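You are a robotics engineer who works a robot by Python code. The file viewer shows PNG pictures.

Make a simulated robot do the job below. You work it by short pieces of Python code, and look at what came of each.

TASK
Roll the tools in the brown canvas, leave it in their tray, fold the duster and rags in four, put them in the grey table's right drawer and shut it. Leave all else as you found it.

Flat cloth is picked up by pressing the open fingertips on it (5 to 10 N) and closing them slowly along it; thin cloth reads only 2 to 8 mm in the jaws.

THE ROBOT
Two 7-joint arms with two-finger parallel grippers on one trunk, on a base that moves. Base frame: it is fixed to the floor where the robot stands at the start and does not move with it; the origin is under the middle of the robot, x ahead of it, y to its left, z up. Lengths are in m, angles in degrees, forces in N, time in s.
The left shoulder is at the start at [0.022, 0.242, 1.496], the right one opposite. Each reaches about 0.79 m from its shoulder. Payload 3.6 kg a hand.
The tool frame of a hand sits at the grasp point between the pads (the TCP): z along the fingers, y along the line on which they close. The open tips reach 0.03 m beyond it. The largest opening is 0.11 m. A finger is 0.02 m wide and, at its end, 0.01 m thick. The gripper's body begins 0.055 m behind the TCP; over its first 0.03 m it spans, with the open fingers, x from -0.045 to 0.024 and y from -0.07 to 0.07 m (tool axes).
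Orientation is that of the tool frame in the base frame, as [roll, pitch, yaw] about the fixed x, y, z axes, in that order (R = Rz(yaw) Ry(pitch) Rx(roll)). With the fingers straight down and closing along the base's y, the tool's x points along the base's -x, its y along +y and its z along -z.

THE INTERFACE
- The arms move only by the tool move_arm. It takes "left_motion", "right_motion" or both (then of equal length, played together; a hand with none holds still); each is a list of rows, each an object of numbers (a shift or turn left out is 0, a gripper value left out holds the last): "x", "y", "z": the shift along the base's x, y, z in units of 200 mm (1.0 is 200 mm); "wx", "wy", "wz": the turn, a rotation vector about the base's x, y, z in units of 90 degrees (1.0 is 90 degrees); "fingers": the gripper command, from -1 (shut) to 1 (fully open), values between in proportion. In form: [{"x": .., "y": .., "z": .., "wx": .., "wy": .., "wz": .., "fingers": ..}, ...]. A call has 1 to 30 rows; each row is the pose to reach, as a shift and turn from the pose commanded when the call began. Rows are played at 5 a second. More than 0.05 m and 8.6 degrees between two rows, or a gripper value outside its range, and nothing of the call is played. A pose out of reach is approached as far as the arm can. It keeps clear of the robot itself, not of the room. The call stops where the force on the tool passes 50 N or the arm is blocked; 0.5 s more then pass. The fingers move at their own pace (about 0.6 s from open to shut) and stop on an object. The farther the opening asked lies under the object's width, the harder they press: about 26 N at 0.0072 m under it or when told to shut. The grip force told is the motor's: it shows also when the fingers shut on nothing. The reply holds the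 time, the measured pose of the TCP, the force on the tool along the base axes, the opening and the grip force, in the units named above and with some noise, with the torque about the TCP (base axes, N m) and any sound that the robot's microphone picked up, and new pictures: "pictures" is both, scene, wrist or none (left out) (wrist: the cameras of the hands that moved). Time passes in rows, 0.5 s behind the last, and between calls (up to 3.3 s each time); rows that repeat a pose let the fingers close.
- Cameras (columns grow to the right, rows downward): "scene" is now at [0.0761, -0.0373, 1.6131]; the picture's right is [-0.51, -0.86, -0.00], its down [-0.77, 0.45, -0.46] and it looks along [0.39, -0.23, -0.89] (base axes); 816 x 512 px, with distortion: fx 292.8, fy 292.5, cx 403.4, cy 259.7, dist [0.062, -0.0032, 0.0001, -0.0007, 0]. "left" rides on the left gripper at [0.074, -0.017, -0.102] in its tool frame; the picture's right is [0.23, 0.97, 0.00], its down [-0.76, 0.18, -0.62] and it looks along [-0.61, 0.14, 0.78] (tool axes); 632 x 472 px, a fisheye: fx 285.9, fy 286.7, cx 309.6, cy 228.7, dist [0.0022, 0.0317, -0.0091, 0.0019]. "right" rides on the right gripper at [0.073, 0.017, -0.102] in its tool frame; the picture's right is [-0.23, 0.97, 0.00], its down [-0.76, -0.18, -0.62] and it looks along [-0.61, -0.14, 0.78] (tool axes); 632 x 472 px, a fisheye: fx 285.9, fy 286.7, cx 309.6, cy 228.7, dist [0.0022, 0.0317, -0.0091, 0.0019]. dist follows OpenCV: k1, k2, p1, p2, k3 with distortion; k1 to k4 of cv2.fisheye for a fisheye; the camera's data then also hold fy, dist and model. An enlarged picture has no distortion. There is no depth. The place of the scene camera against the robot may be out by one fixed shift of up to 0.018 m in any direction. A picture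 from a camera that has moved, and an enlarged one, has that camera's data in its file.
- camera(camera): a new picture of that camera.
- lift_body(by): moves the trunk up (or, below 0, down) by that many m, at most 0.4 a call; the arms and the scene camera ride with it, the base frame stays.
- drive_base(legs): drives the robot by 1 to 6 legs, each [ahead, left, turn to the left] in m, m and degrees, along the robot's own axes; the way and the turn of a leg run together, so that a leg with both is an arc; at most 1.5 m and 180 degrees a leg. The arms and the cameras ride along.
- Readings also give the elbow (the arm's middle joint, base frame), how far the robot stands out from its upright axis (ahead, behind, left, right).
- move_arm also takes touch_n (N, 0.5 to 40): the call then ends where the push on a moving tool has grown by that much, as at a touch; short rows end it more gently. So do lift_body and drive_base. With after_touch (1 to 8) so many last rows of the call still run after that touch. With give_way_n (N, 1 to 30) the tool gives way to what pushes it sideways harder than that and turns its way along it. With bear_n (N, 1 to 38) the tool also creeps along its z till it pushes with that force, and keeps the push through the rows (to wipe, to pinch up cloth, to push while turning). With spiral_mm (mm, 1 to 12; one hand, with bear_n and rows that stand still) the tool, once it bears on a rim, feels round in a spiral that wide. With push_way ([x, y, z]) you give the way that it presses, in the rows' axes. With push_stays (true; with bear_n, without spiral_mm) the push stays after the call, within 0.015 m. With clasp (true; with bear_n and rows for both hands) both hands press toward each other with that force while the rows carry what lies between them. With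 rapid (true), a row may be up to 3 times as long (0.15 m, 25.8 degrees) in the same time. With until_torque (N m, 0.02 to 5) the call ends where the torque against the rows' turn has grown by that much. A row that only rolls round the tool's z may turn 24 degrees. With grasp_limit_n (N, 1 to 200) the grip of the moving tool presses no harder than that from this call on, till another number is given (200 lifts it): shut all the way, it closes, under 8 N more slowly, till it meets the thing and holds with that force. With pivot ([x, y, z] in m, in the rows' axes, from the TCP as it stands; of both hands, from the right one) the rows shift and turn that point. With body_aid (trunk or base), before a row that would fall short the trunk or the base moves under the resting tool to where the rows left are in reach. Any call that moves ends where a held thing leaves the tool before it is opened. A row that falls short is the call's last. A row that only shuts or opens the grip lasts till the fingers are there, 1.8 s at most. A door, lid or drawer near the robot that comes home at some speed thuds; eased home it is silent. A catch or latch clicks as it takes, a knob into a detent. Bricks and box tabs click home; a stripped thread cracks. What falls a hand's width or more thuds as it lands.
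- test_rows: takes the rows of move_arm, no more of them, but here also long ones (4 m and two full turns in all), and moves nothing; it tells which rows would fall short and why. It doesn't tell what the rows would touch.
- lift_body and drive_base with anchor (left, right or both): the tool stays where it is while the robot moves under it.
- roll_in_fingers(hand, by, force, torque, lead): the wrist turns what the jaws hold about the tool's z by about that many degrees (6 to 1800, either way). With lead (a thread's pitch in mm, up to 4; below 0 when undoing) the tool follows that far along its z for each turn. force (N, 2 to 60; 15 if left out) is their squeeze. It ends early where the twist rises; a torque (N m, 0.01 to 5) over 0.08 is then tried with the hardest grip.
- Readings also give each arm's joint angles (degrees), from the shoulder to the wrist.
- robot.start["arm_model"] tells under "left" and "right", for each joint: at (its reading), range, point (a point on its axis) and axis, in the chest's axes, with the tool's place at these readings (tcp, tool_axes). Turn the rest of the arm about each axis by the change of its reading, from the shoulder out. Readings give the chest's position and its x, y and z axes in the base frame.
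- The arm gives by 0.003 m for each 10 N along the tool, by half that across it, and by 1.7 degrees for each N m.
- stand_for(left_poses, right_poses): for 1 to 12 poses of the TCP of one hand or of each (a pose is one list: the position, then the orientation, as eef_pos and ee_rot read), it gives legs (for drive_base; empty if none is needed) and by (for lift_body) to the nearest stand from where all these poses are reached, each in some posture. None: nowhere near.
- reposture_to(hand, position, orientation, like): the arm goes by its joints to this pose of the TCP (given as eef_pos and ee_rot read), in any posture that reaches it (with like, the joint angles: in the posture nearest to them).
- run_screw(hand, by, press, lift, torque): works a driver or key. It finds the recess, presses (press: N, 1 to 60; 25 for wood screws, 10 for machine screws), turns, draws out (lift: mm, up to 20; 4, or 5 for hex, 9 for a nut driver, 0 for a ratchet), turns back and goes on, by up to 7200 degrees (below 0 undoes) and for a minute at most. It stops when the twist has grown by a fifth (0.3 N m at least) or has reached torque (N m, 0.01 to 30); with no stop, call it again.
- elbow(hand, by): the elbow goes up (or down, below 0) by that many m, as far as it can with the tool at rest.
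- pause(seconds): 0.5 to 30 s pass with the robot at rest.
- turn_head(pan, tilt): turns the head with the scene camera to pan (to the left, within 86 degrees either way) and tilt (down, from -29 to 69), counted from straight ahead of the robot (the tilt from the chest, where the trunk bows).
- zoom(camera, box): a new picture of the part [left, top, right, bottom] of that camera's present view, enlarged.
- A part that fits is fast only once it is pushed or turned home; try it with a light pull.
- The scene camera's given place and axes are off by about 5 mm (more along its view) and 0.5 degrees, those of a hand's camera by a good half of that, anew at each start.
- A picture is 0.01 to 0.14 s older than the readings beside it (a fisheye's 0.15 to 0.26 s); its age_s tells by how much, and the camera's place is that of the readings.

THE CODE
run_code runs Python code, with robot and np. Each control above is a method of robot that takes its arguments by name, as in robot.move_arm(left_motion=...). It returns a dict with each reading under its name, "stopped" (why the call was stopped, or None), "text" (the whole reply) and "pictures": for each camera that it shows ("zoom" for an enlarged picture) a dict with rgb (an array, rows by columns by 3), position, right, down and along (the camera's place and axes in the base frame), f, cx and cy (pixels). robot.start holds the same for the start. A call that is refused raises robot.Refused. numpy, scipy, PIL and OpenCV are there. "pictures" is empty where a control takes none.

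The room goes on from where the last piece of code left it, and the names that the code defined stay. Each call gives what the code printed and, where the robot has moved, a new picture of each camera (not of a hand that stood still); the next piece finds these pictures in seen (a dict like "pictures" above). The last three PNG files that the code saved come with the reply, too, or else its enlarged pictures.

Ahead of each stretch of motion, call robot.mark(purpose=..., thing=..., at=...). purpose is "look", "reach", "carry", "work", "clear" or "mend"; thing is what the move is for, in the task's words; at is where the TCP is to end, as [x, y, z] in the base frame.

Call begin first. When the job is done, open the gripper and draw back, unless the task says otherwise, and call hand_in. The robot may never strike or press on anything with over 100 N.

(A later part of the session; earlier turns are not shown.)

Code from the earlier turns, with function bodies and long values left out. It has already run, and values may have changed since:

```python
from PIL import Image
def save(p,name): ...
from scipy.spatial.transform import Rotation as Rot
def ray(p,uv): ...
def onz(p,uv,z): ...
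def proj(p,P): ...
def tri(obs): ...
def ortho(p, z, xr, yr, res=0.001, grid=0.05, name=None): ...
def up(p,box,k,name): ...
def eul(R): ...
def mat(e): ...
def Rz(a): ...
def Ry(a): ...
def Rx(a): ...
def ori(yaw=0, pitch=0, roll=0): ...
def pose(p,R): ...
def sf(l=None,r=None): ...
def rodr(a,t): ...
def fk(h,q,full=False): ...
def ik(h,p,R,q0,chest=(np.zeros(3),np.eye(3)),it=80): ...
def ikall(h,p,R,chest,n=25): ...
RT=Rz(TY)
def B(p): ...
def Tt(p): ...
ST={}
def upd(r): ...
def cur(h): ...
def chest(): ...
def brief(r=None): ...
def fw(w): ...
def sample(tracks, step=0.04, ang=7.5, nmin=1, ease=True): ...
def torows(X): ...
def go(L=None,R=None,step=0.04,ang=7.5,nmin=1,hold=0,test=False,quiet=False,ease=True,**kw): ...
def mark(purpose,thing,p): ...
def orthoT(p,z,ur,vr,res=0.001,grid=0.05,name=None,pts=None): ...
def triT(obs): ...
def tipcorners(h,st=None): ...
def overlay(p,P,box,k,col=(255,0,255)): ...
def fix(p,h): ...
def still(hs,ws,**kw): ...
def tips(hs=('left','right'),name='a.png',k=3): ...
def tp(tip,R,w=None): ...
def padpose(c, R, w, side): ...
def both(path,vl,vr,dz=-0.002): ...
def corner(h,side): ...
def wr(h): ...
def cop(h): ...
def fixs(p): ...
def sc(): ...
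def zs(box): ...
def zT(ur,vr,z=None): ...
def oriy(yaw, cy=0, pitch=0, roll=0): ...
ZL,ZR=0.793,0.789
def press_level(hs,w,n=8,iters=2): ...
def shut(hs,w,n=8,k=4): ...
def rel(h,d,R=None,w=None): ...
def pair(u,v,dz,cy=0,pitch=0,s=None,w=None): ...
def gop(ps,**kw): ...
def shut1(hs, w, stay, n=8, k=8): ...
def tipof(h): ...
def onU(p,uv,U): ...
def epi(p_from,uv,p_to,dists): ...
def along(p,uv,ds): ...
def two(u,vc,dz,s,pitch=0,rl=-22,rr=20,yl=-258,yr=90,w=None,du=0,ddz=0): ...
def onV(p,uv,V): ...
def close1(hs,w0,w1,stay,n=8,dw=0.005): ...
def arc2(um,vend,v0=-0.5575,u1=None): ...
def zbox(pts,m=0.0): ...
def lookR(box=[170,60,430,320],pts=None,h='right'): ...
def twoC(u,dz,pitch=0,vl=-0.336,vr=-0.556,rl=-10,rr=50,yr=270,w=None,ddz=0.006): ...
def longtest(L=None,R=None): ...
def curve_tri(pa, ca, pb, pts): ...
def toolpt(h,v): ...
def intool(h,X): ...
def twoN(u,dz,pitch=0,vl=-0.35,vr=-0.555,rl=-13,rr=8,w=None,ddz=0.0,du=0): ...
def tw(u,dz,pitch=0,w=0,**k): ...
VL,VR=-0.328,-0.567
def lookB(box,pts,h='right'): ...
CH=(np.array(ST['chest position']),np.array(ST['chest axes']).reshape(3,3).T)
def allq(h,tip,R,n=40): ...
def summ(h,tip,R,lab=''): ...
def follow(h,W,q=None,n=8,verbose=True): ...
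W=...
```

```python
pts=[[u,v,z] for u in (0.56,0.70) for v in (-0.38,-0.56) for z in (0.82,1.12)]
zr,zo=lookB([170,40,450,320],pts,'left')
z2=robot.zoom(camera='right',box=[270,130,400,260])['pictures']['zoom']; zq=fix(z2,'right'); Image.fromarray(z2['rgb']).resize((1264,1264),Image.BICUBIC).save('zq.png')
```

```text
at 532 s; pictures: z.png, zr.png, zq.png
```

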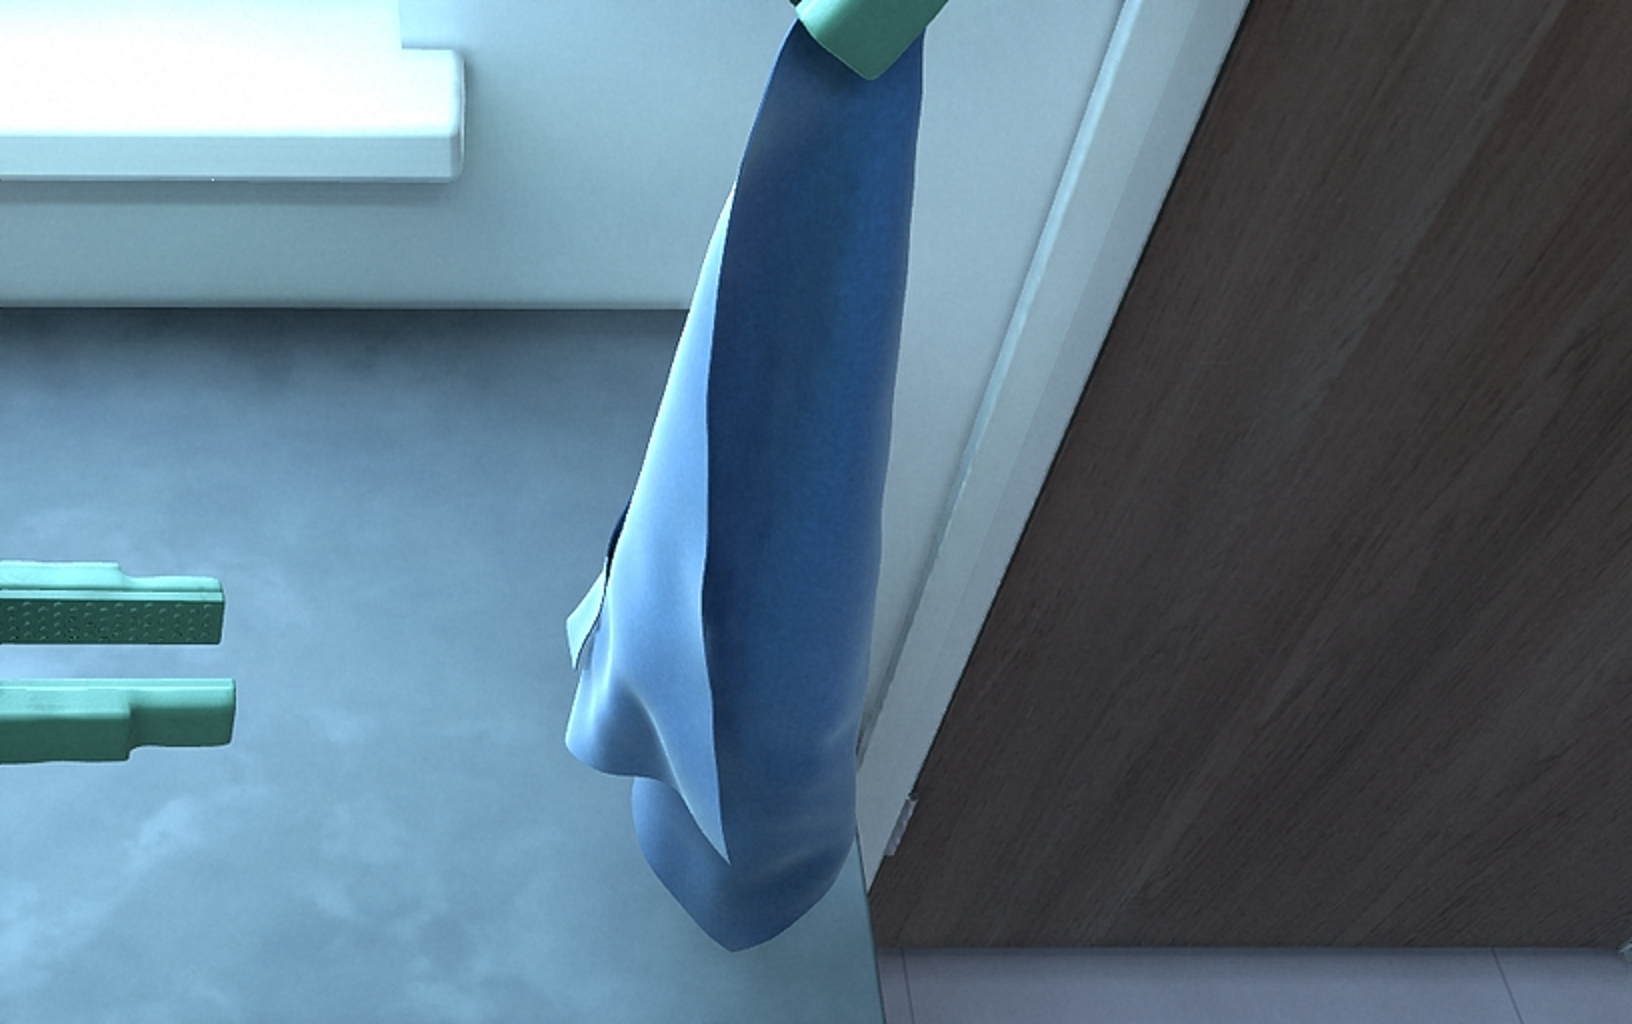

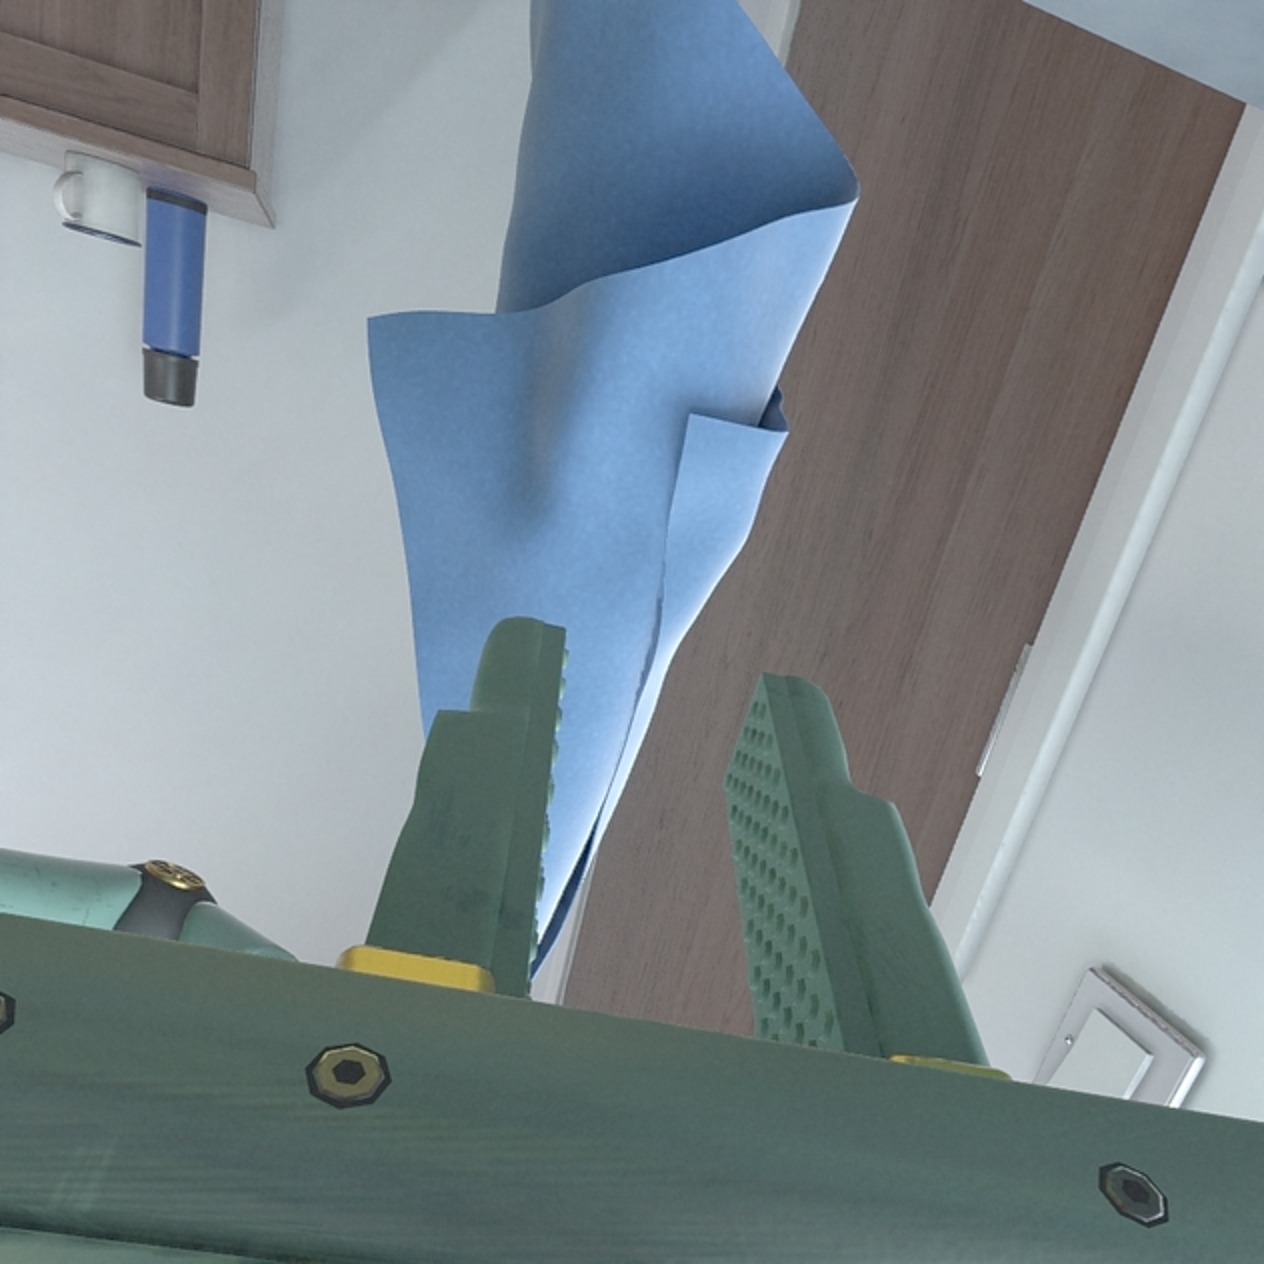

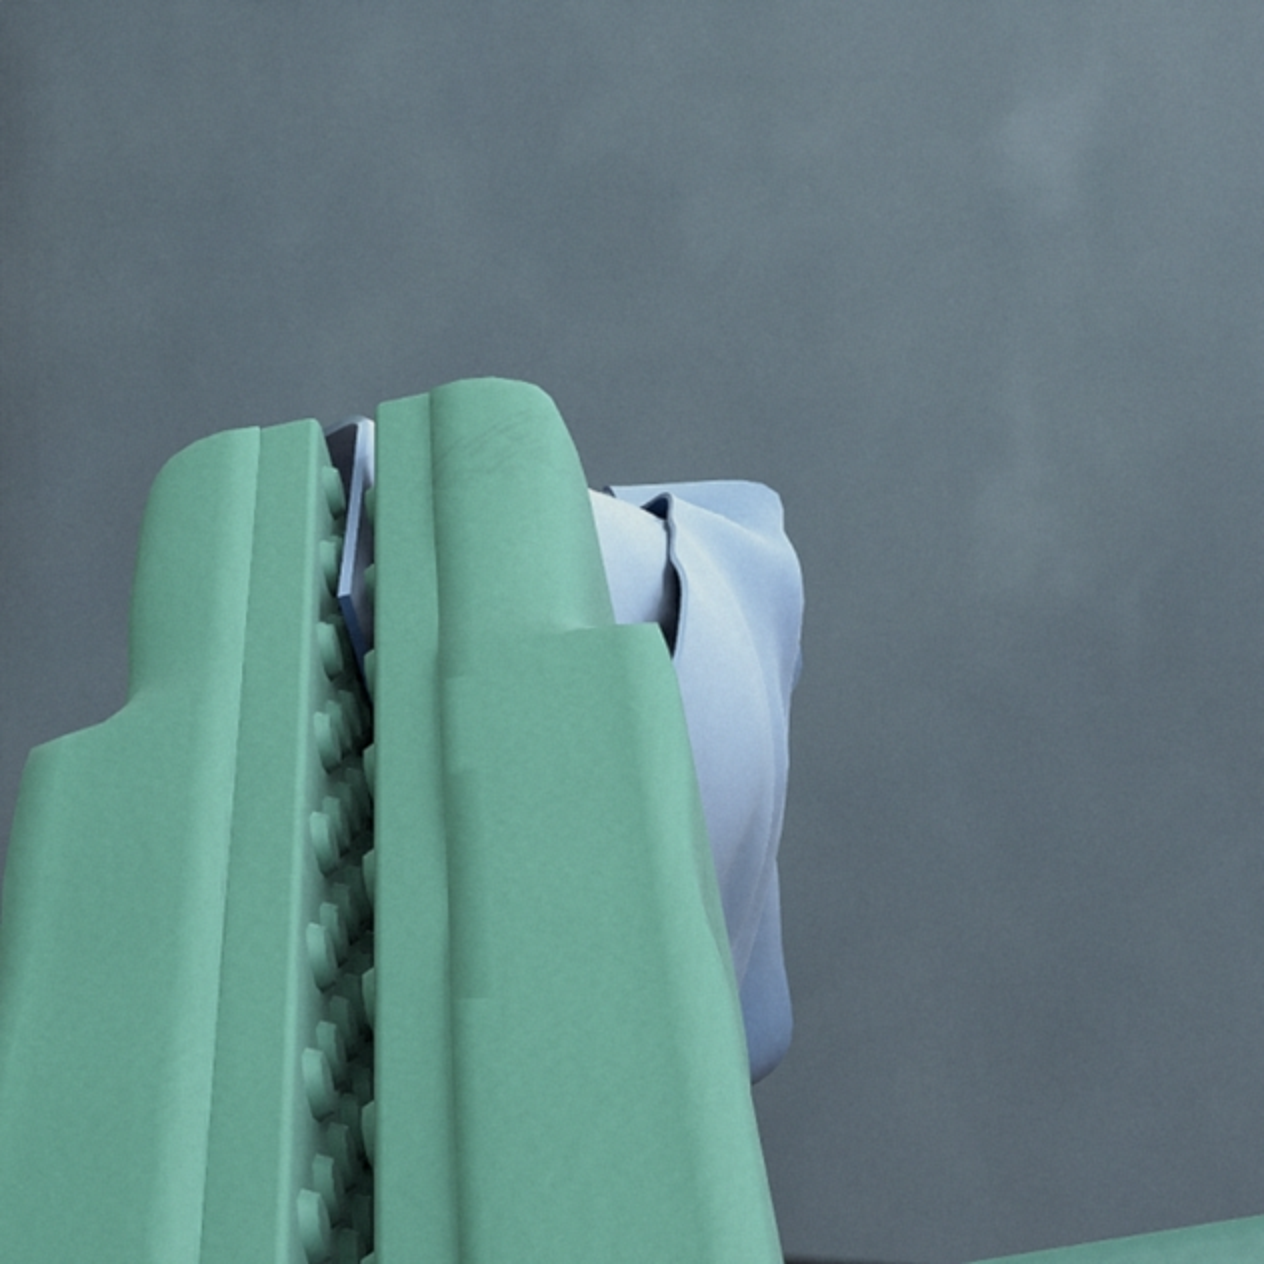

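```python
def T2(a,b): return triT([(zo,np.array(a)/2),(zr,np.array(b)/2)])
print('C',T2((730,863),(368,318)))
print('A',T2((575,668),(690,414)))
print('crease',T2((566,622),(788,432)))
print('hem from C')
curve_tri(zo,[(730,863),(705,832),(680,797),(655,780),(610,772),(580,760),(567,742),(572,712)],zr,[(430,312),(500,313),(550,302),(600,278),(700,250),(790,218),(850,203)])
print('edge')
curve_tri(zo,[(730,863),(716,780),(711,700),(702,620),(707,540),(708,420),(716,320),(737,180)],zr,[(372,380),(390,460),(405,560),(418,660),(425,730)])
print(tipof('right'),tipof('left'))
```

```text
C (array([ 0.5672, -0.4765,  0.9294]), [0.0012, 0.0012])
A (array([ 0.6391, -0.4296,  0.9334]), [0.001, 0.001])
crease (array([ 0.6618, -0.4265,  0.9313]), [0.0022, 0.0022])
hem from C
(430, 312) (array([ 0.5821, -0.4685,  0.9255]), [0.0001, 0.0001]) [700. 824.]
(500, 313) (array([ 0.5976, -0.4593,  0.9223]), [0.0, 0.0]) [667. 788.]
(550, 302) (array([ 0.606 , -0.4429,  0.9185]), [0.0, 0.0]) [615. 773.]
(600, 278) (array([ 0.6143, -0.4338,  0.9121]), [0.0, 0.0]) [586. 763.]
(700, 250) (array([ 0.6336, -0.4284,  0.9022]), [0.0, 0.0]) [569. 732.]
(790, 218) (array([ 0.6518, -0.4301,  0.8906]), [0.0011, 0.0011]) [572. 712.]
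(850, 203) (array([ 0.6615, -0.4297,  0.8827]), [0.0045, 0.0045]) [572. 712.]
edge
(372, 380) (array([ 0.5702, -0.4733,  0.9433]), [0.0004, 0.0004]) [724. 829.]
(390, 460) (array([ 0.5769, -0.4692,  0.9608]), [0.0, 0.0]) [716. 778.]
(405, 560) (array([ 0.5833, -0.4659,  0.9842]), [0.0002, 0.0002]) [712. 714.]
(418, 660) (array([ 0.5899, -0.4615,  1.0093]), [0.0001, 0.0001]) [704. 640.]
(425, 730) (array([ 0.5941, -0.4598,  1.0282]), [0.0, 0.0]) [704. 582.]
[ 0.6289 -0.4697  1.1502] [ 0.6088 -0.3243  0.9756]
at 532 s; pictures: none, as the robot has not moved
```

```python
for tip in ([0.60,-0.47,0.935],[0.66,-0.42,0.935],[0.68,-0.35,0.935]):
    for cy in (60,80,100):
        print(tip,cy,end=' '); longtest(L=[tp([tip[0]-0.05,tip[1]+0.04,tip[2]+0.02],oriy(-90,cy*0.8,0,-73),0.03),tp(tip,oriy(-90,cy,0,-73),0.03)])
for tip in ([0.63,-0.47,1.15],[0.70,-0.42,1.15],[0.73,-0.36,1.15]):
    for cy,ro in ((-180,-38),(-195,-38),(-210,-38)):
        print(tip,cy,end=' '); longtest(R=[tp(tip,oriy(90,cy,3,ro),0)])
```

```text
[0.6, -0.47, 0.935] 60 every row is in reach
[0.6, -0.47, 0.935] 80 left hand would fall short: row 1, 2 (row 1: the arm would meet the robot's body; short by 0.028 m and 9.0 degrees; the last pose is in reach with the trunk moved by 0.05 m; with body_aid the robot looks for a place from which the rows are in reach)
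[0.6, -0.47, 0.935] 100 left hand would fall short: row 1, 2 (row 1: the arm would meet the robot's body; short by 0.05 m and 22.0 degrees; the last pose is in reach with the trunk moved by 0.05 m; with body_aid the robot looks for a place from which the rows are in reach)
[0.66, -0.42, 0.935] 60 every row is in reach
[0.66, -0.42, 0.935] 80 every row is in reach
[0.66, -0.42, 0.935] 100 left hand would fall short: row 1, 2 (row 1: the arm would meet the robot's body; short by 0.004 m and 4.0 degrees; another posture of the arm reaches the last pose; with body_aid the robot looks for a place from which the rows are in reach)
[0.68, -0.35, 0.935] 60 every row is in reach
[0.68, -0.35, 0.935] 80 every row is in reach
[0.68, -0.35, 0.935] 100 every row is in reach
[0.63, -0.47, 1.15] -180 every row is in reach
[0.63, -0.47, 1.15] -195 every row is in reach
[0.63, -0.47, 1.15] -210 every row is in reach
[0.7, -0.42, 1.15] -180 every row is in reach
[0.7, -0.42, 1.15] -195 every row is in reach
[0.7, -0.42, 1.15] -210 every row is in reach
[0.73, -0.36, 1.15] -180 every row is in reach
[0.73, -0.36, 1.15] -195 every row is in reach
[0.73, -0.36, 1.15] -210 every row is in reach
at 532 s; pictures: scene
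```

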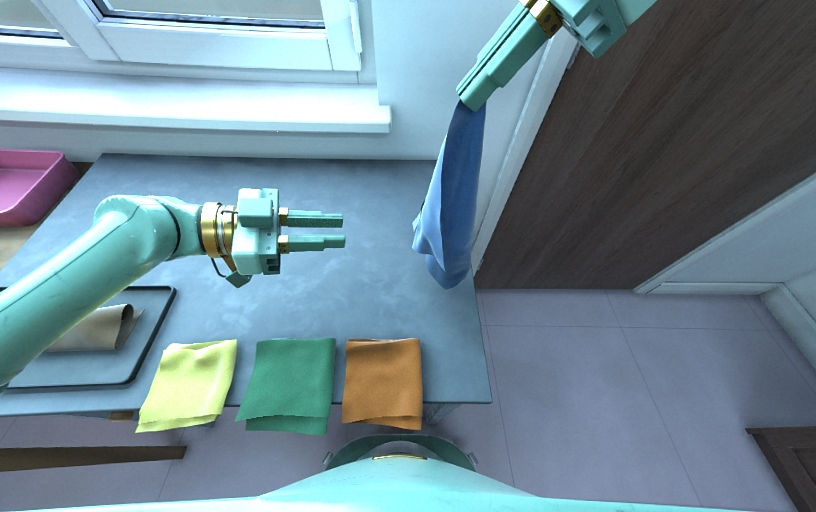

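```python
WR=[tp([0.70,-0.42,1.15],oriy(90,-208,3,-38),0)]
WL=[tp([0.592,-0.362,0.958],oriy(-90,76,0,-73),0.026)]
go(L=WL,R=WR,test=True,nmin=18)
mark('reach','blue rag',WL[0][0])
r=go(L=WL,R=WR,nmin=18,hold=2)
```

```text
18 rows: left hand would fall short: row 17, 18 (row 17: the arm would meet the robot's body; short by 0.007 m and 6.0 degrees; the last pose is in reach with the trunk moved by 0.05 m; with body_aid the robot looks for a place from which the rows are in reach)
t=536.4 stopped=None
 l UVz=[ 0.5693 -0.3474  0.9684] zaxis=[ 0.89 -0.36 -0.28] yaxis=[ 0.37  0.93 -0.01] w=0.0274 g=0.1 F=[-0.5 -0.3  0.9] q=[-13   2 -30 141   3 -56  16] elb=[ 0.16 -0.17  0.9 ]
 r UVz=[ 0.6889 -0.4382  1.1727] zaxis=[ 0.32  0.53 -0.78] yaxis=[ 0.89 -0.45  0.06] w=0.0019 g=22.0 F=[-0.4  0.2 -0.8] q=[ 150   22 -134  105  151  -32  172] elb=[ 0.45 -0.75  1.42]
 left hand out of reach, approached as far as the arm can: row 17 (row 17: the arm would meet the robot's body; short by 0.007 m and 6.0 degrees) | left joints allow a turn about the tool's z of: [350.0, 0.0] | right joints allow a turn about the tool's z of: [10.0, -360.0]
at 536 s; pictures: scene, right, left
```

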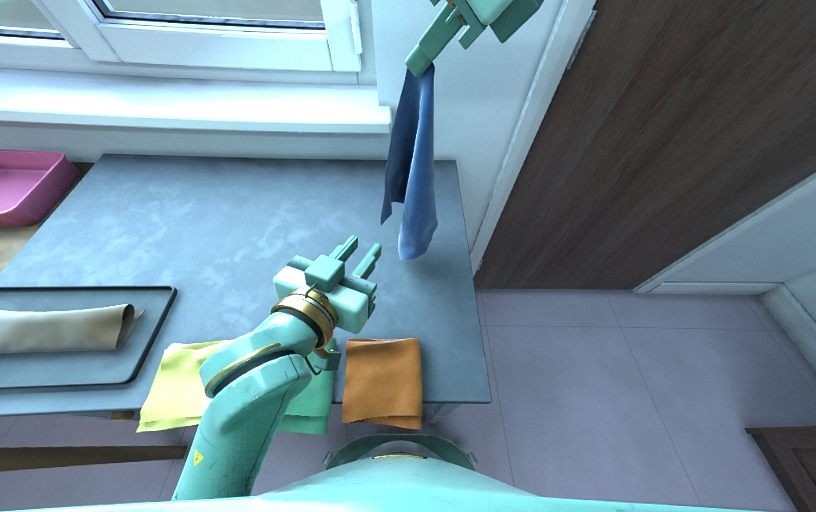

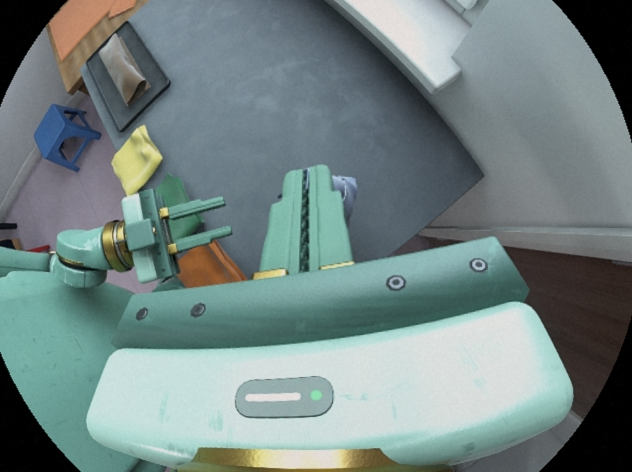

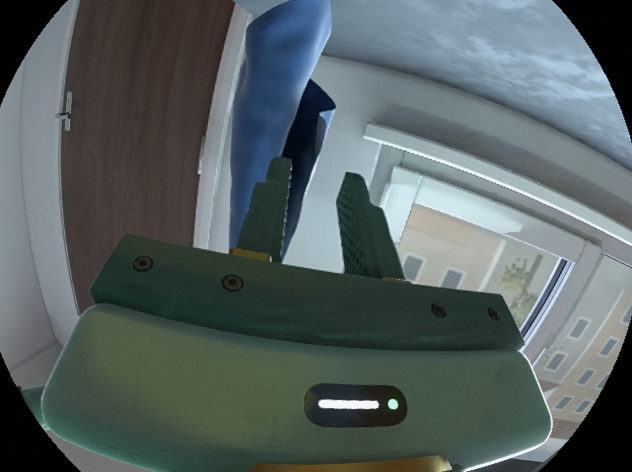

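```python
pts=[[u,v,z] for u in (0.58,0.74) for v in (-0.31,-0.47) for z in (0.86,1.04)]
zr,zo=lookB([220,40,420,240],pts,'left')
```

```text
at 539 s; pictures: z.png, zr.png
```

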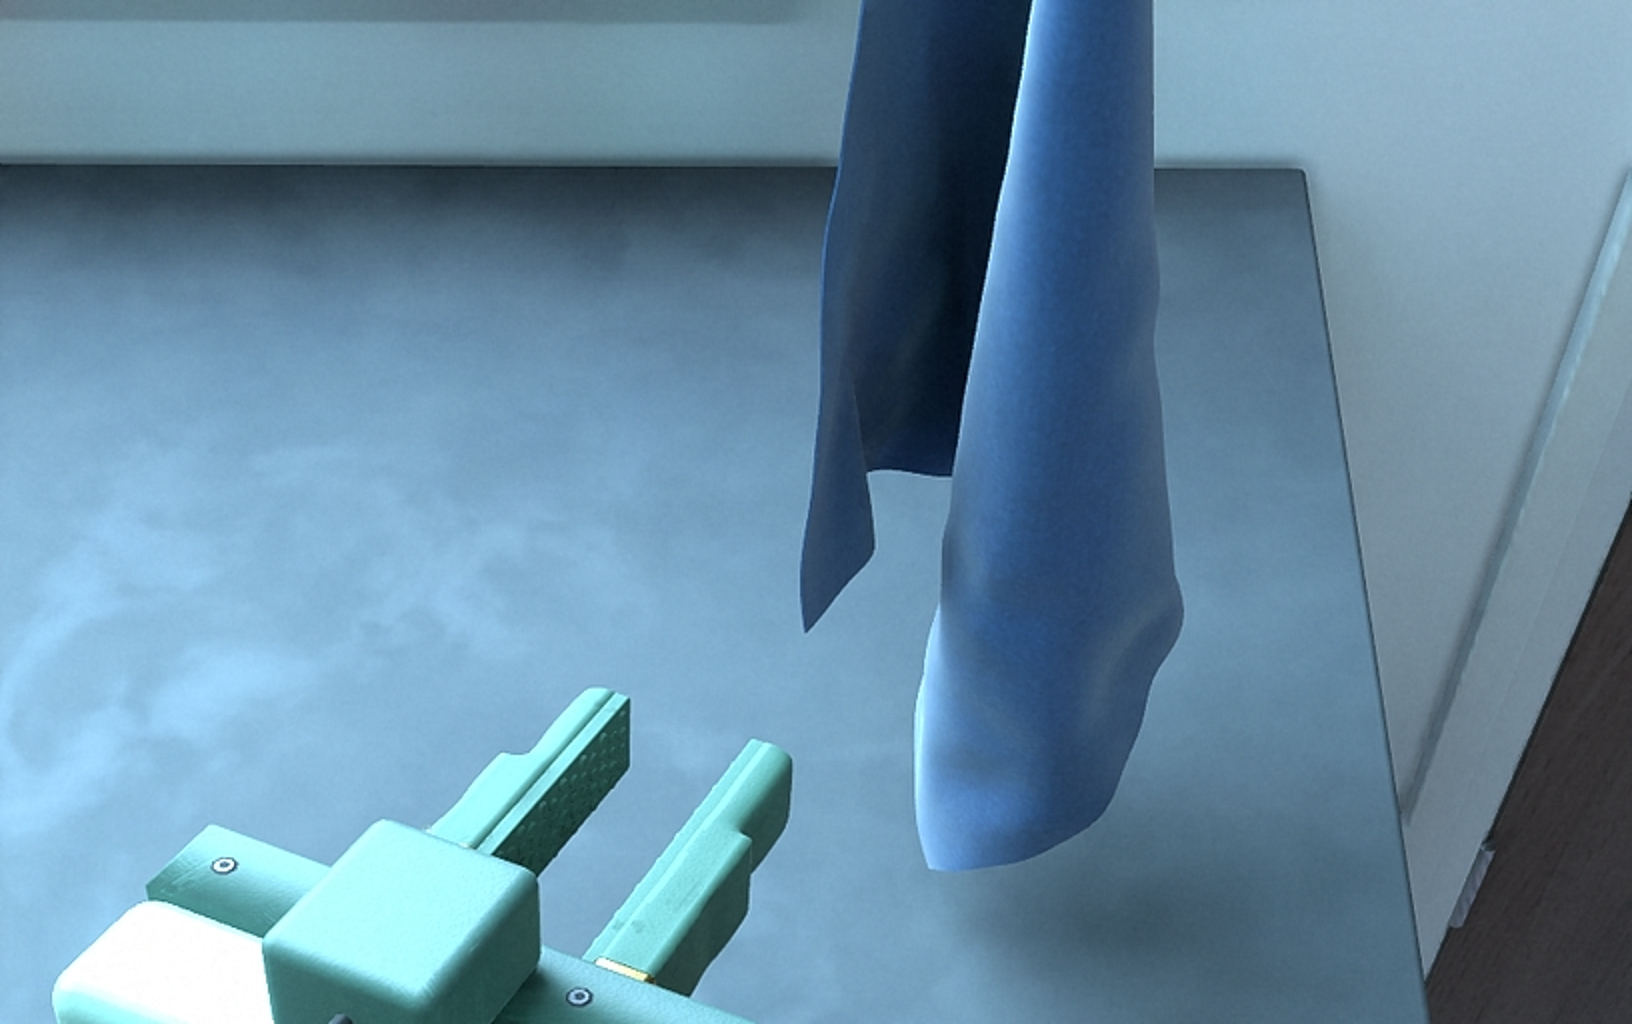

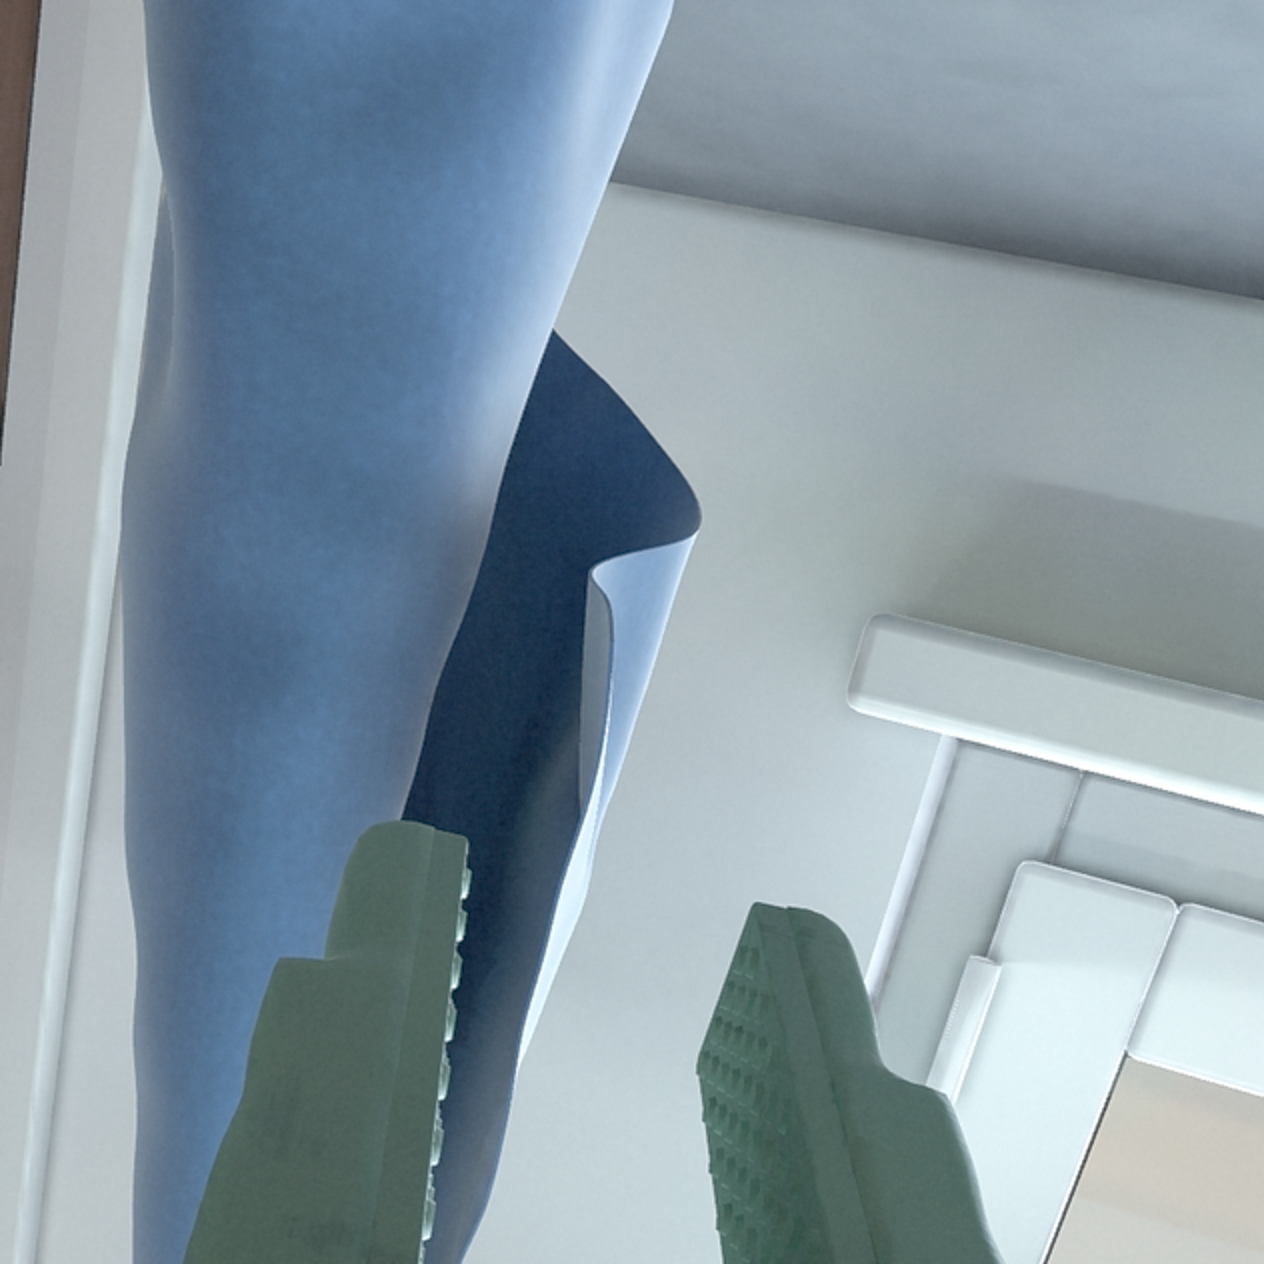

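```python
print('C',T2((805,632),(610,605)),T2((805,632),(594,575)))
print('hem',T2((874,548),(591,570)))
print('edge')
curve_tri(zo,[(805,632),(801,590),(812,490),(820,400),(822,300),(828,220),(845,120),(860,0)],zr,[(611,650),(606,720),(595,790),(570,850),(545,930),(522,1050)])
print(tipof('left'))
for nm,p in (('zo',zo),('zr',zr)): print(nm,p.get('age_s'))
```

```text
C (array([ 0.6531, -0.379 ,  0.9273]), [0.0012, 0.0012]) (array([ 0.6541, -0.3805,  0.9247]), [0.0031, 0.0031])
hem (array([ 0.6851, -0.394 ,  0.9222]), [0.0002, 0.0002])
edge
(611, 650) (array([ 0.6514, -0.3782,  0.9323]), [0.0, 0.0]) [804. 627.]
(606, 720) (array([ 0.6556, -0.3778,  0.9413]), [0.0001, 0.0001]) [801. 589.]
(595, 790) (array([ 0.6636, -0.3794,  0.9515]), [0.0, 0.0]) [807. 536.]
(570, 850) (array([ 0.6609, -0.3803,  0.9603]), [0.0001, 0.0001]) [809. 520.]
(545, 930) (array([ 0.6639, -0.3821,  0.9732]), [0.0, 0.0]) [814. 473.]
(522, 1050) (array([ 0.6751, -0.3846,  0.9956]), [0.0, 0.0]) [821. 366.]
[ 0.596  -0.3582  0.9599]
zo 0.035
zr 0.16
at 539 s; pictures: none, as the robot has not moved
```

```python
C=np.array([0.652,-0.379,0.928]); Rl=oriy(-90,67,0,-74); M=RT.T@Rl
tip=C+M@np.array([-0.0065,0,0.019]); print(tip)
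WL=[tp(tip-0.03*M[:,2],Rl,0.022),tp(tip,Rl,0.022)]
t=go(L=WL,test=True,step=0.015)
mark('reach','blue rag',WL[-1][0])
r=go(L=WL,step=0.012)
zr,zo=lookB([240,90,400,250],[[u,v,z] for u in (0.61,0.72) for v in (-0.33,-0.43) for z in (0.89,0.99)],'left')
```

```text
[ 0.6705 -0.3868  0.929 ]
7 rows: every row is in reach
t=540.7 stopped=None
 l UVz=[ 0.6438 -0.3756  0.9378] zaxis=[ 0.88 -0.37 -0.28] yaxis=[0.39 0.92 0.  ] w=0.0229 g=0.1 F=[-0.7 -0.4  0.9] q=[  0  -1 -28 124   5 -51  16] elb=[ 0.23 -0.19  0.88]
 r UVz=[ 0.689  -0.4381  1.1727] zaxis=[ 0.32  0.53 -0.78] yaxis=[ 0.89 -0.45  0.06] w=0.0019 g=22.8 F=[-0.1  0.2 -0.7] q=[ 150   22 -134  105  151  -33  172] elb=[ 0.45 -0.75  1.42]
 left joints allow a turn about the tool's z of: [340.0, 0.0]
at 541 s; pictures: scene, left, z.png, zr.png
```

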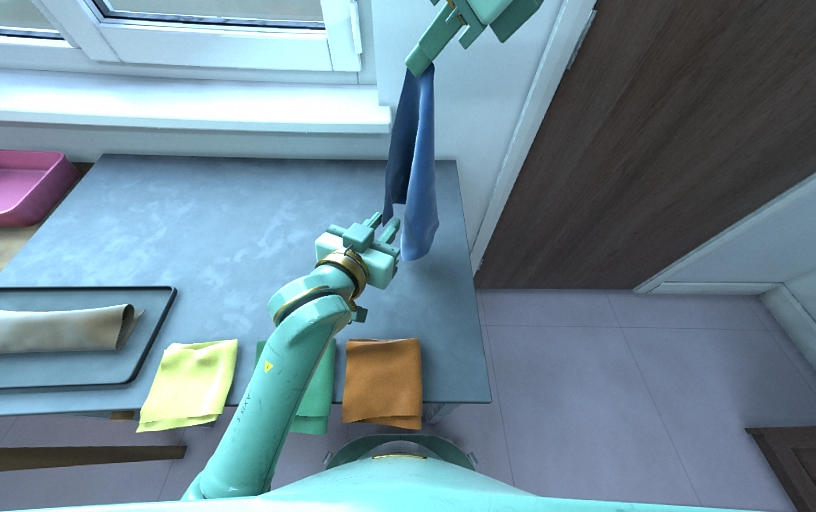

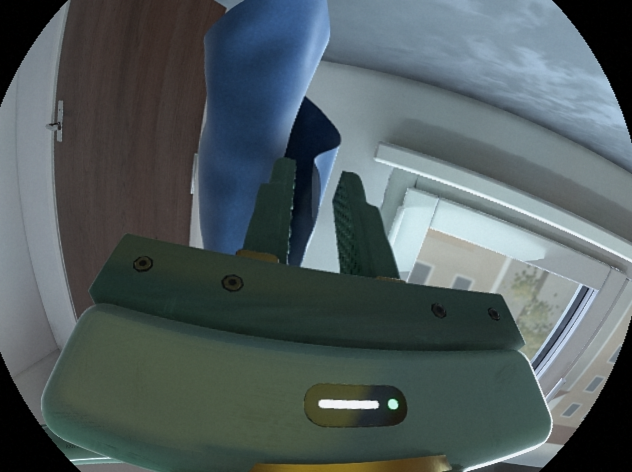

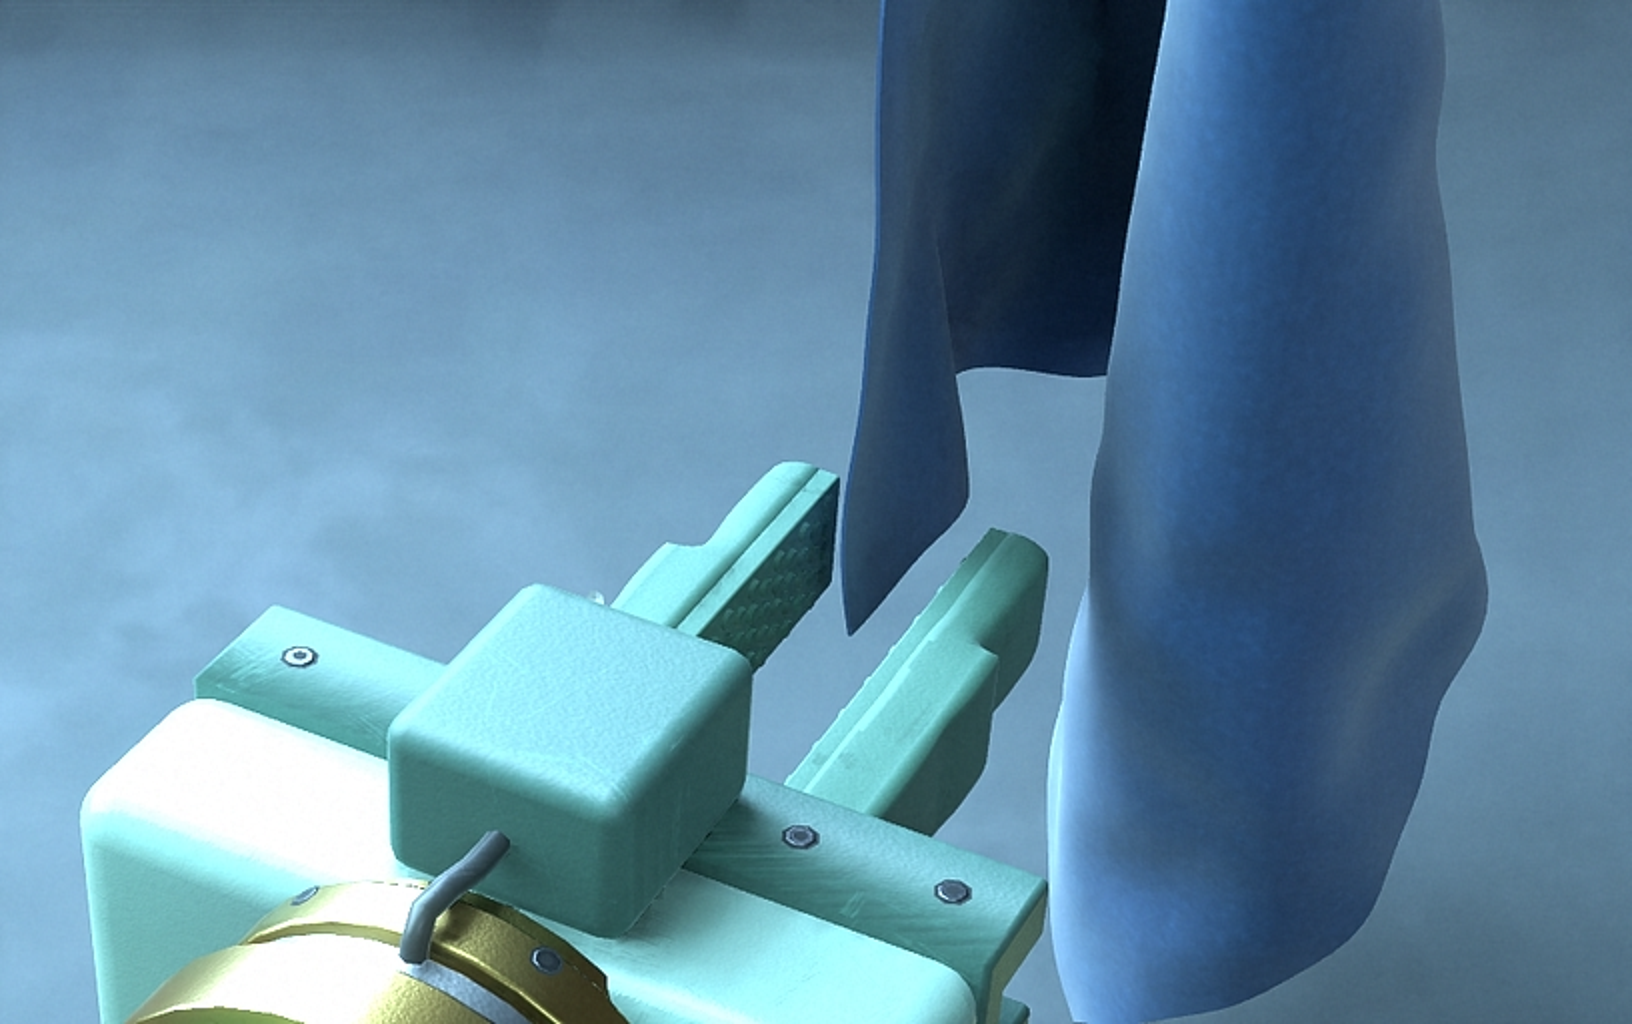

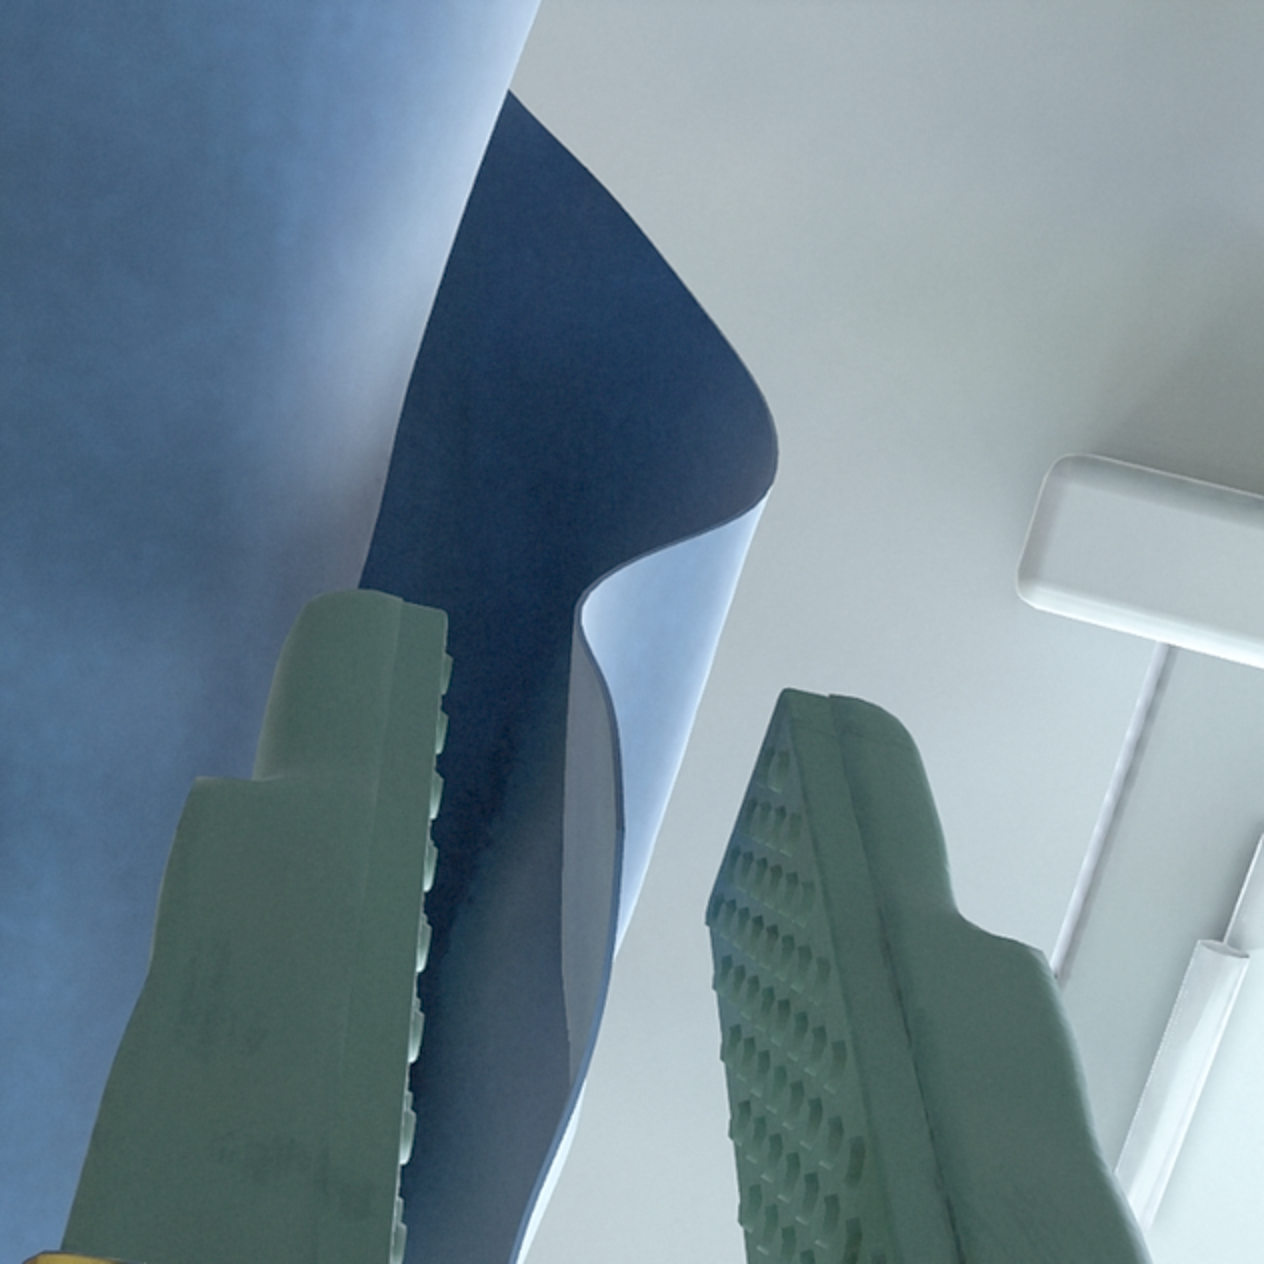

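```python
X,e=T2((849,635),(622,830)); print(X,e,intool('left',X))
X2,e=T2((838,476),(708,920)); print('tip corner',X2,e,intool('left',X2))
```

```text
[ 0.6535 -0.3779  0.9293] [0.0001, 0.0001] [ 0.0054  0.0016 -0.0182]
tip corner [ 0.6757 -0.3755  0.9396] [0.0004, 0.0004] [-0.0099  0.0125 -0.0023]
at 541 s; pictures: none, as the robot has not moved
```

```python
mark('reach','blue rag',cur('left')[0])
brief(still(['left'],[0.012,0.004,0,0]))
def twB(u,dz,pitch=0,yaw=305,ro=62,w=0,vl=None,vr=None,du=0,ddz=0.012):
    vl=VL if vl is None else vl; vr=VR if vr is None else vr
    return tp([u,vl,ZL+dz],ori(-90,pitch,-13),w),tp([u+du,vr,ZR+dz+ddz],ori(yaw,0,ro),w)
P1=(tp([0.65,-0.35,0.99],oriy(-90,52,0,-62),0),tp([0.68,-0.45,1.145],oriy(90,-192,3,-42),0))
P2=(tp([0.61,-0.335,1.045],oriy(-90,25,0,-38),0),tp([0.63,-0.495,1.125],ori(280,0,50),0))
P3=twB(0.56,0.26,vl=-0.345,vr=-0.545,yaw=295)
gop([P1,P2,P3],test=True,step=0.014)
VL,VR=-0.325,-0.55
PS=[P1,P2,P3,twB(0.515,0.245),twB(0.645,0.172),twB(0.715,0.09),twB(0.655,0.106,-14,320),twB(0.56,0.016,-36,350,65)]
longtest(L=[a for a,b in PS],R=[b for a,b in PS])
tips(('left',),'a.png',4)
```

```text
t=542.3 stopped=None
 l UVz=[ 0.6439 -0.3757  0.9376] zaxis=[ 0.88 -0.37 -0.28] yaxis=[0.39 0.92 0.  ] w=0.0019 g=25.8 F=[-0.6 -0.5  1. ] q=[  0  -1 -28 124   5 -51  16] elb=[ 0.23 -0.19  0.88]
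 r UVz=[ 0.6888 -0.438   1.1728] zaxis=[ 0.32  0.53 -0.78] yaxis=[ 0.89 -0.45  0.06] w=0.0019 g=22.5 F=[-0.1  0.3 -0.8] q=[ 150   22 -134  105  151  -33  172] elb=[ 0.45 -0.75  1.42]
 left joints allow a turn about the tool's z of: [340.0, 0.0]
20 rows: every row is in reach
every row is in reach
at 542 s; pictures: scene, left, a.png
```

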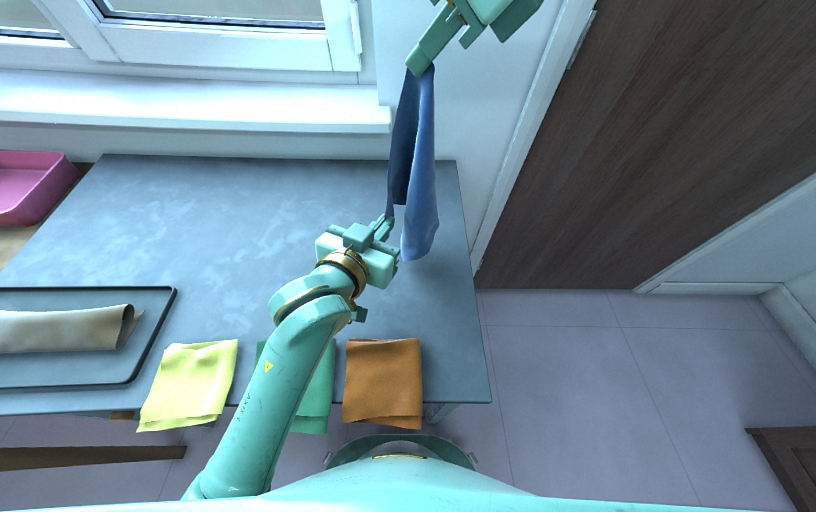

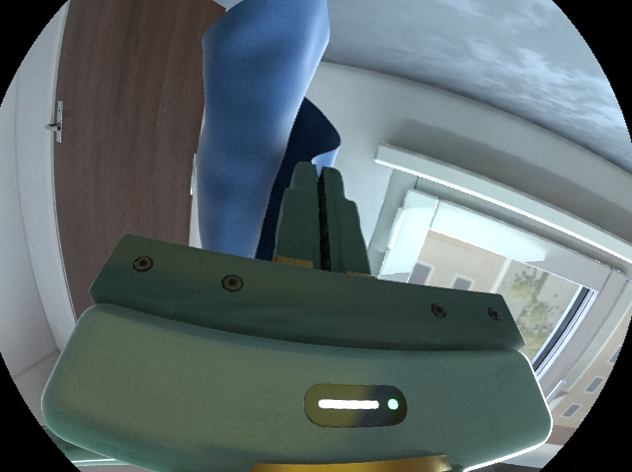

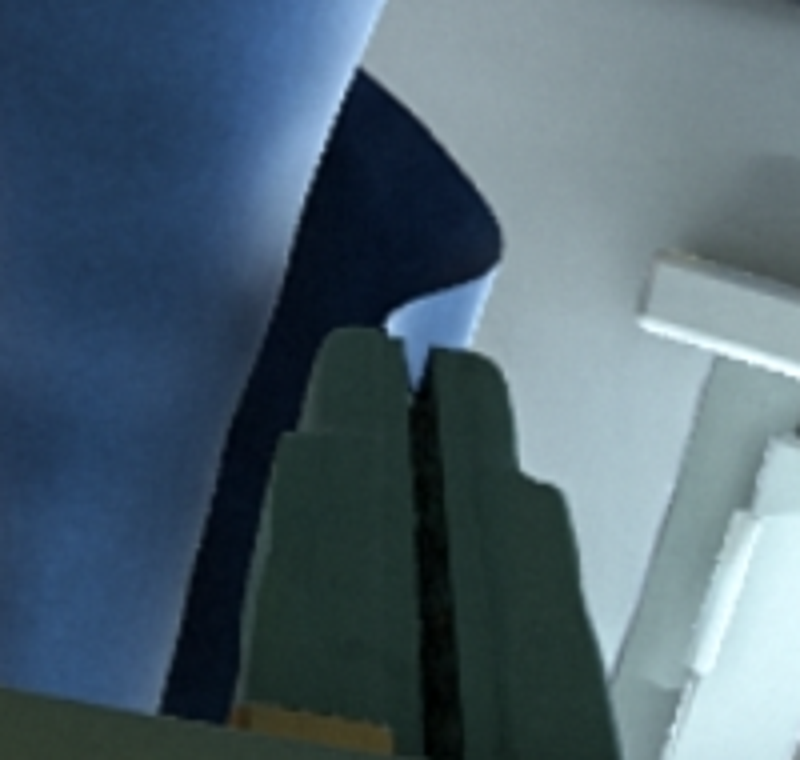

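```python
mark('work','blue rag',P3[0][0])
r=gop([P1,P2,P3],step=0.014)
zo=zbox([[u,v,z] for u in (0.5,0.62) for v in (-0.28,-0.62) for z in (0.80,1.10)]); Image.fromarray(zo['rgb']).resize((1632,1024),Image.BICUBIC).save('z.png')
```

```text
t=546.8 stopped=None
 l UVz=[ 0.5598 -0.3382  1.0828] zaxis=[-0.   -0.23 -0.97] yaxis=[ 1. -0. -0.] w=0.0019 g=25.5 F=[-0.1  0.1  0.2] q=[  81   28  -57  122  140 -134   50] elb=[ 0.53 -0.04  1.13]
 r UVz=[ 0.5599 -0.571   1.0758] zaxis=[ 0.    0.88 -0.47] yaxis=[0.91 0.2  0.37] w=0.0019 g=22.8 F=[ 0.8  0.5 -1.7] q=[ 103   75 -102  127  153  -49  102] elb=[ 0.36 -0.95  1.2 ]
 left joints allow a turn about the tool's z of: [240.0, -200.0] | right joints allow a turn about the tool's z of: [80.0, -290.0]
at 547 s; pictures: scene, right, left, z.png
```

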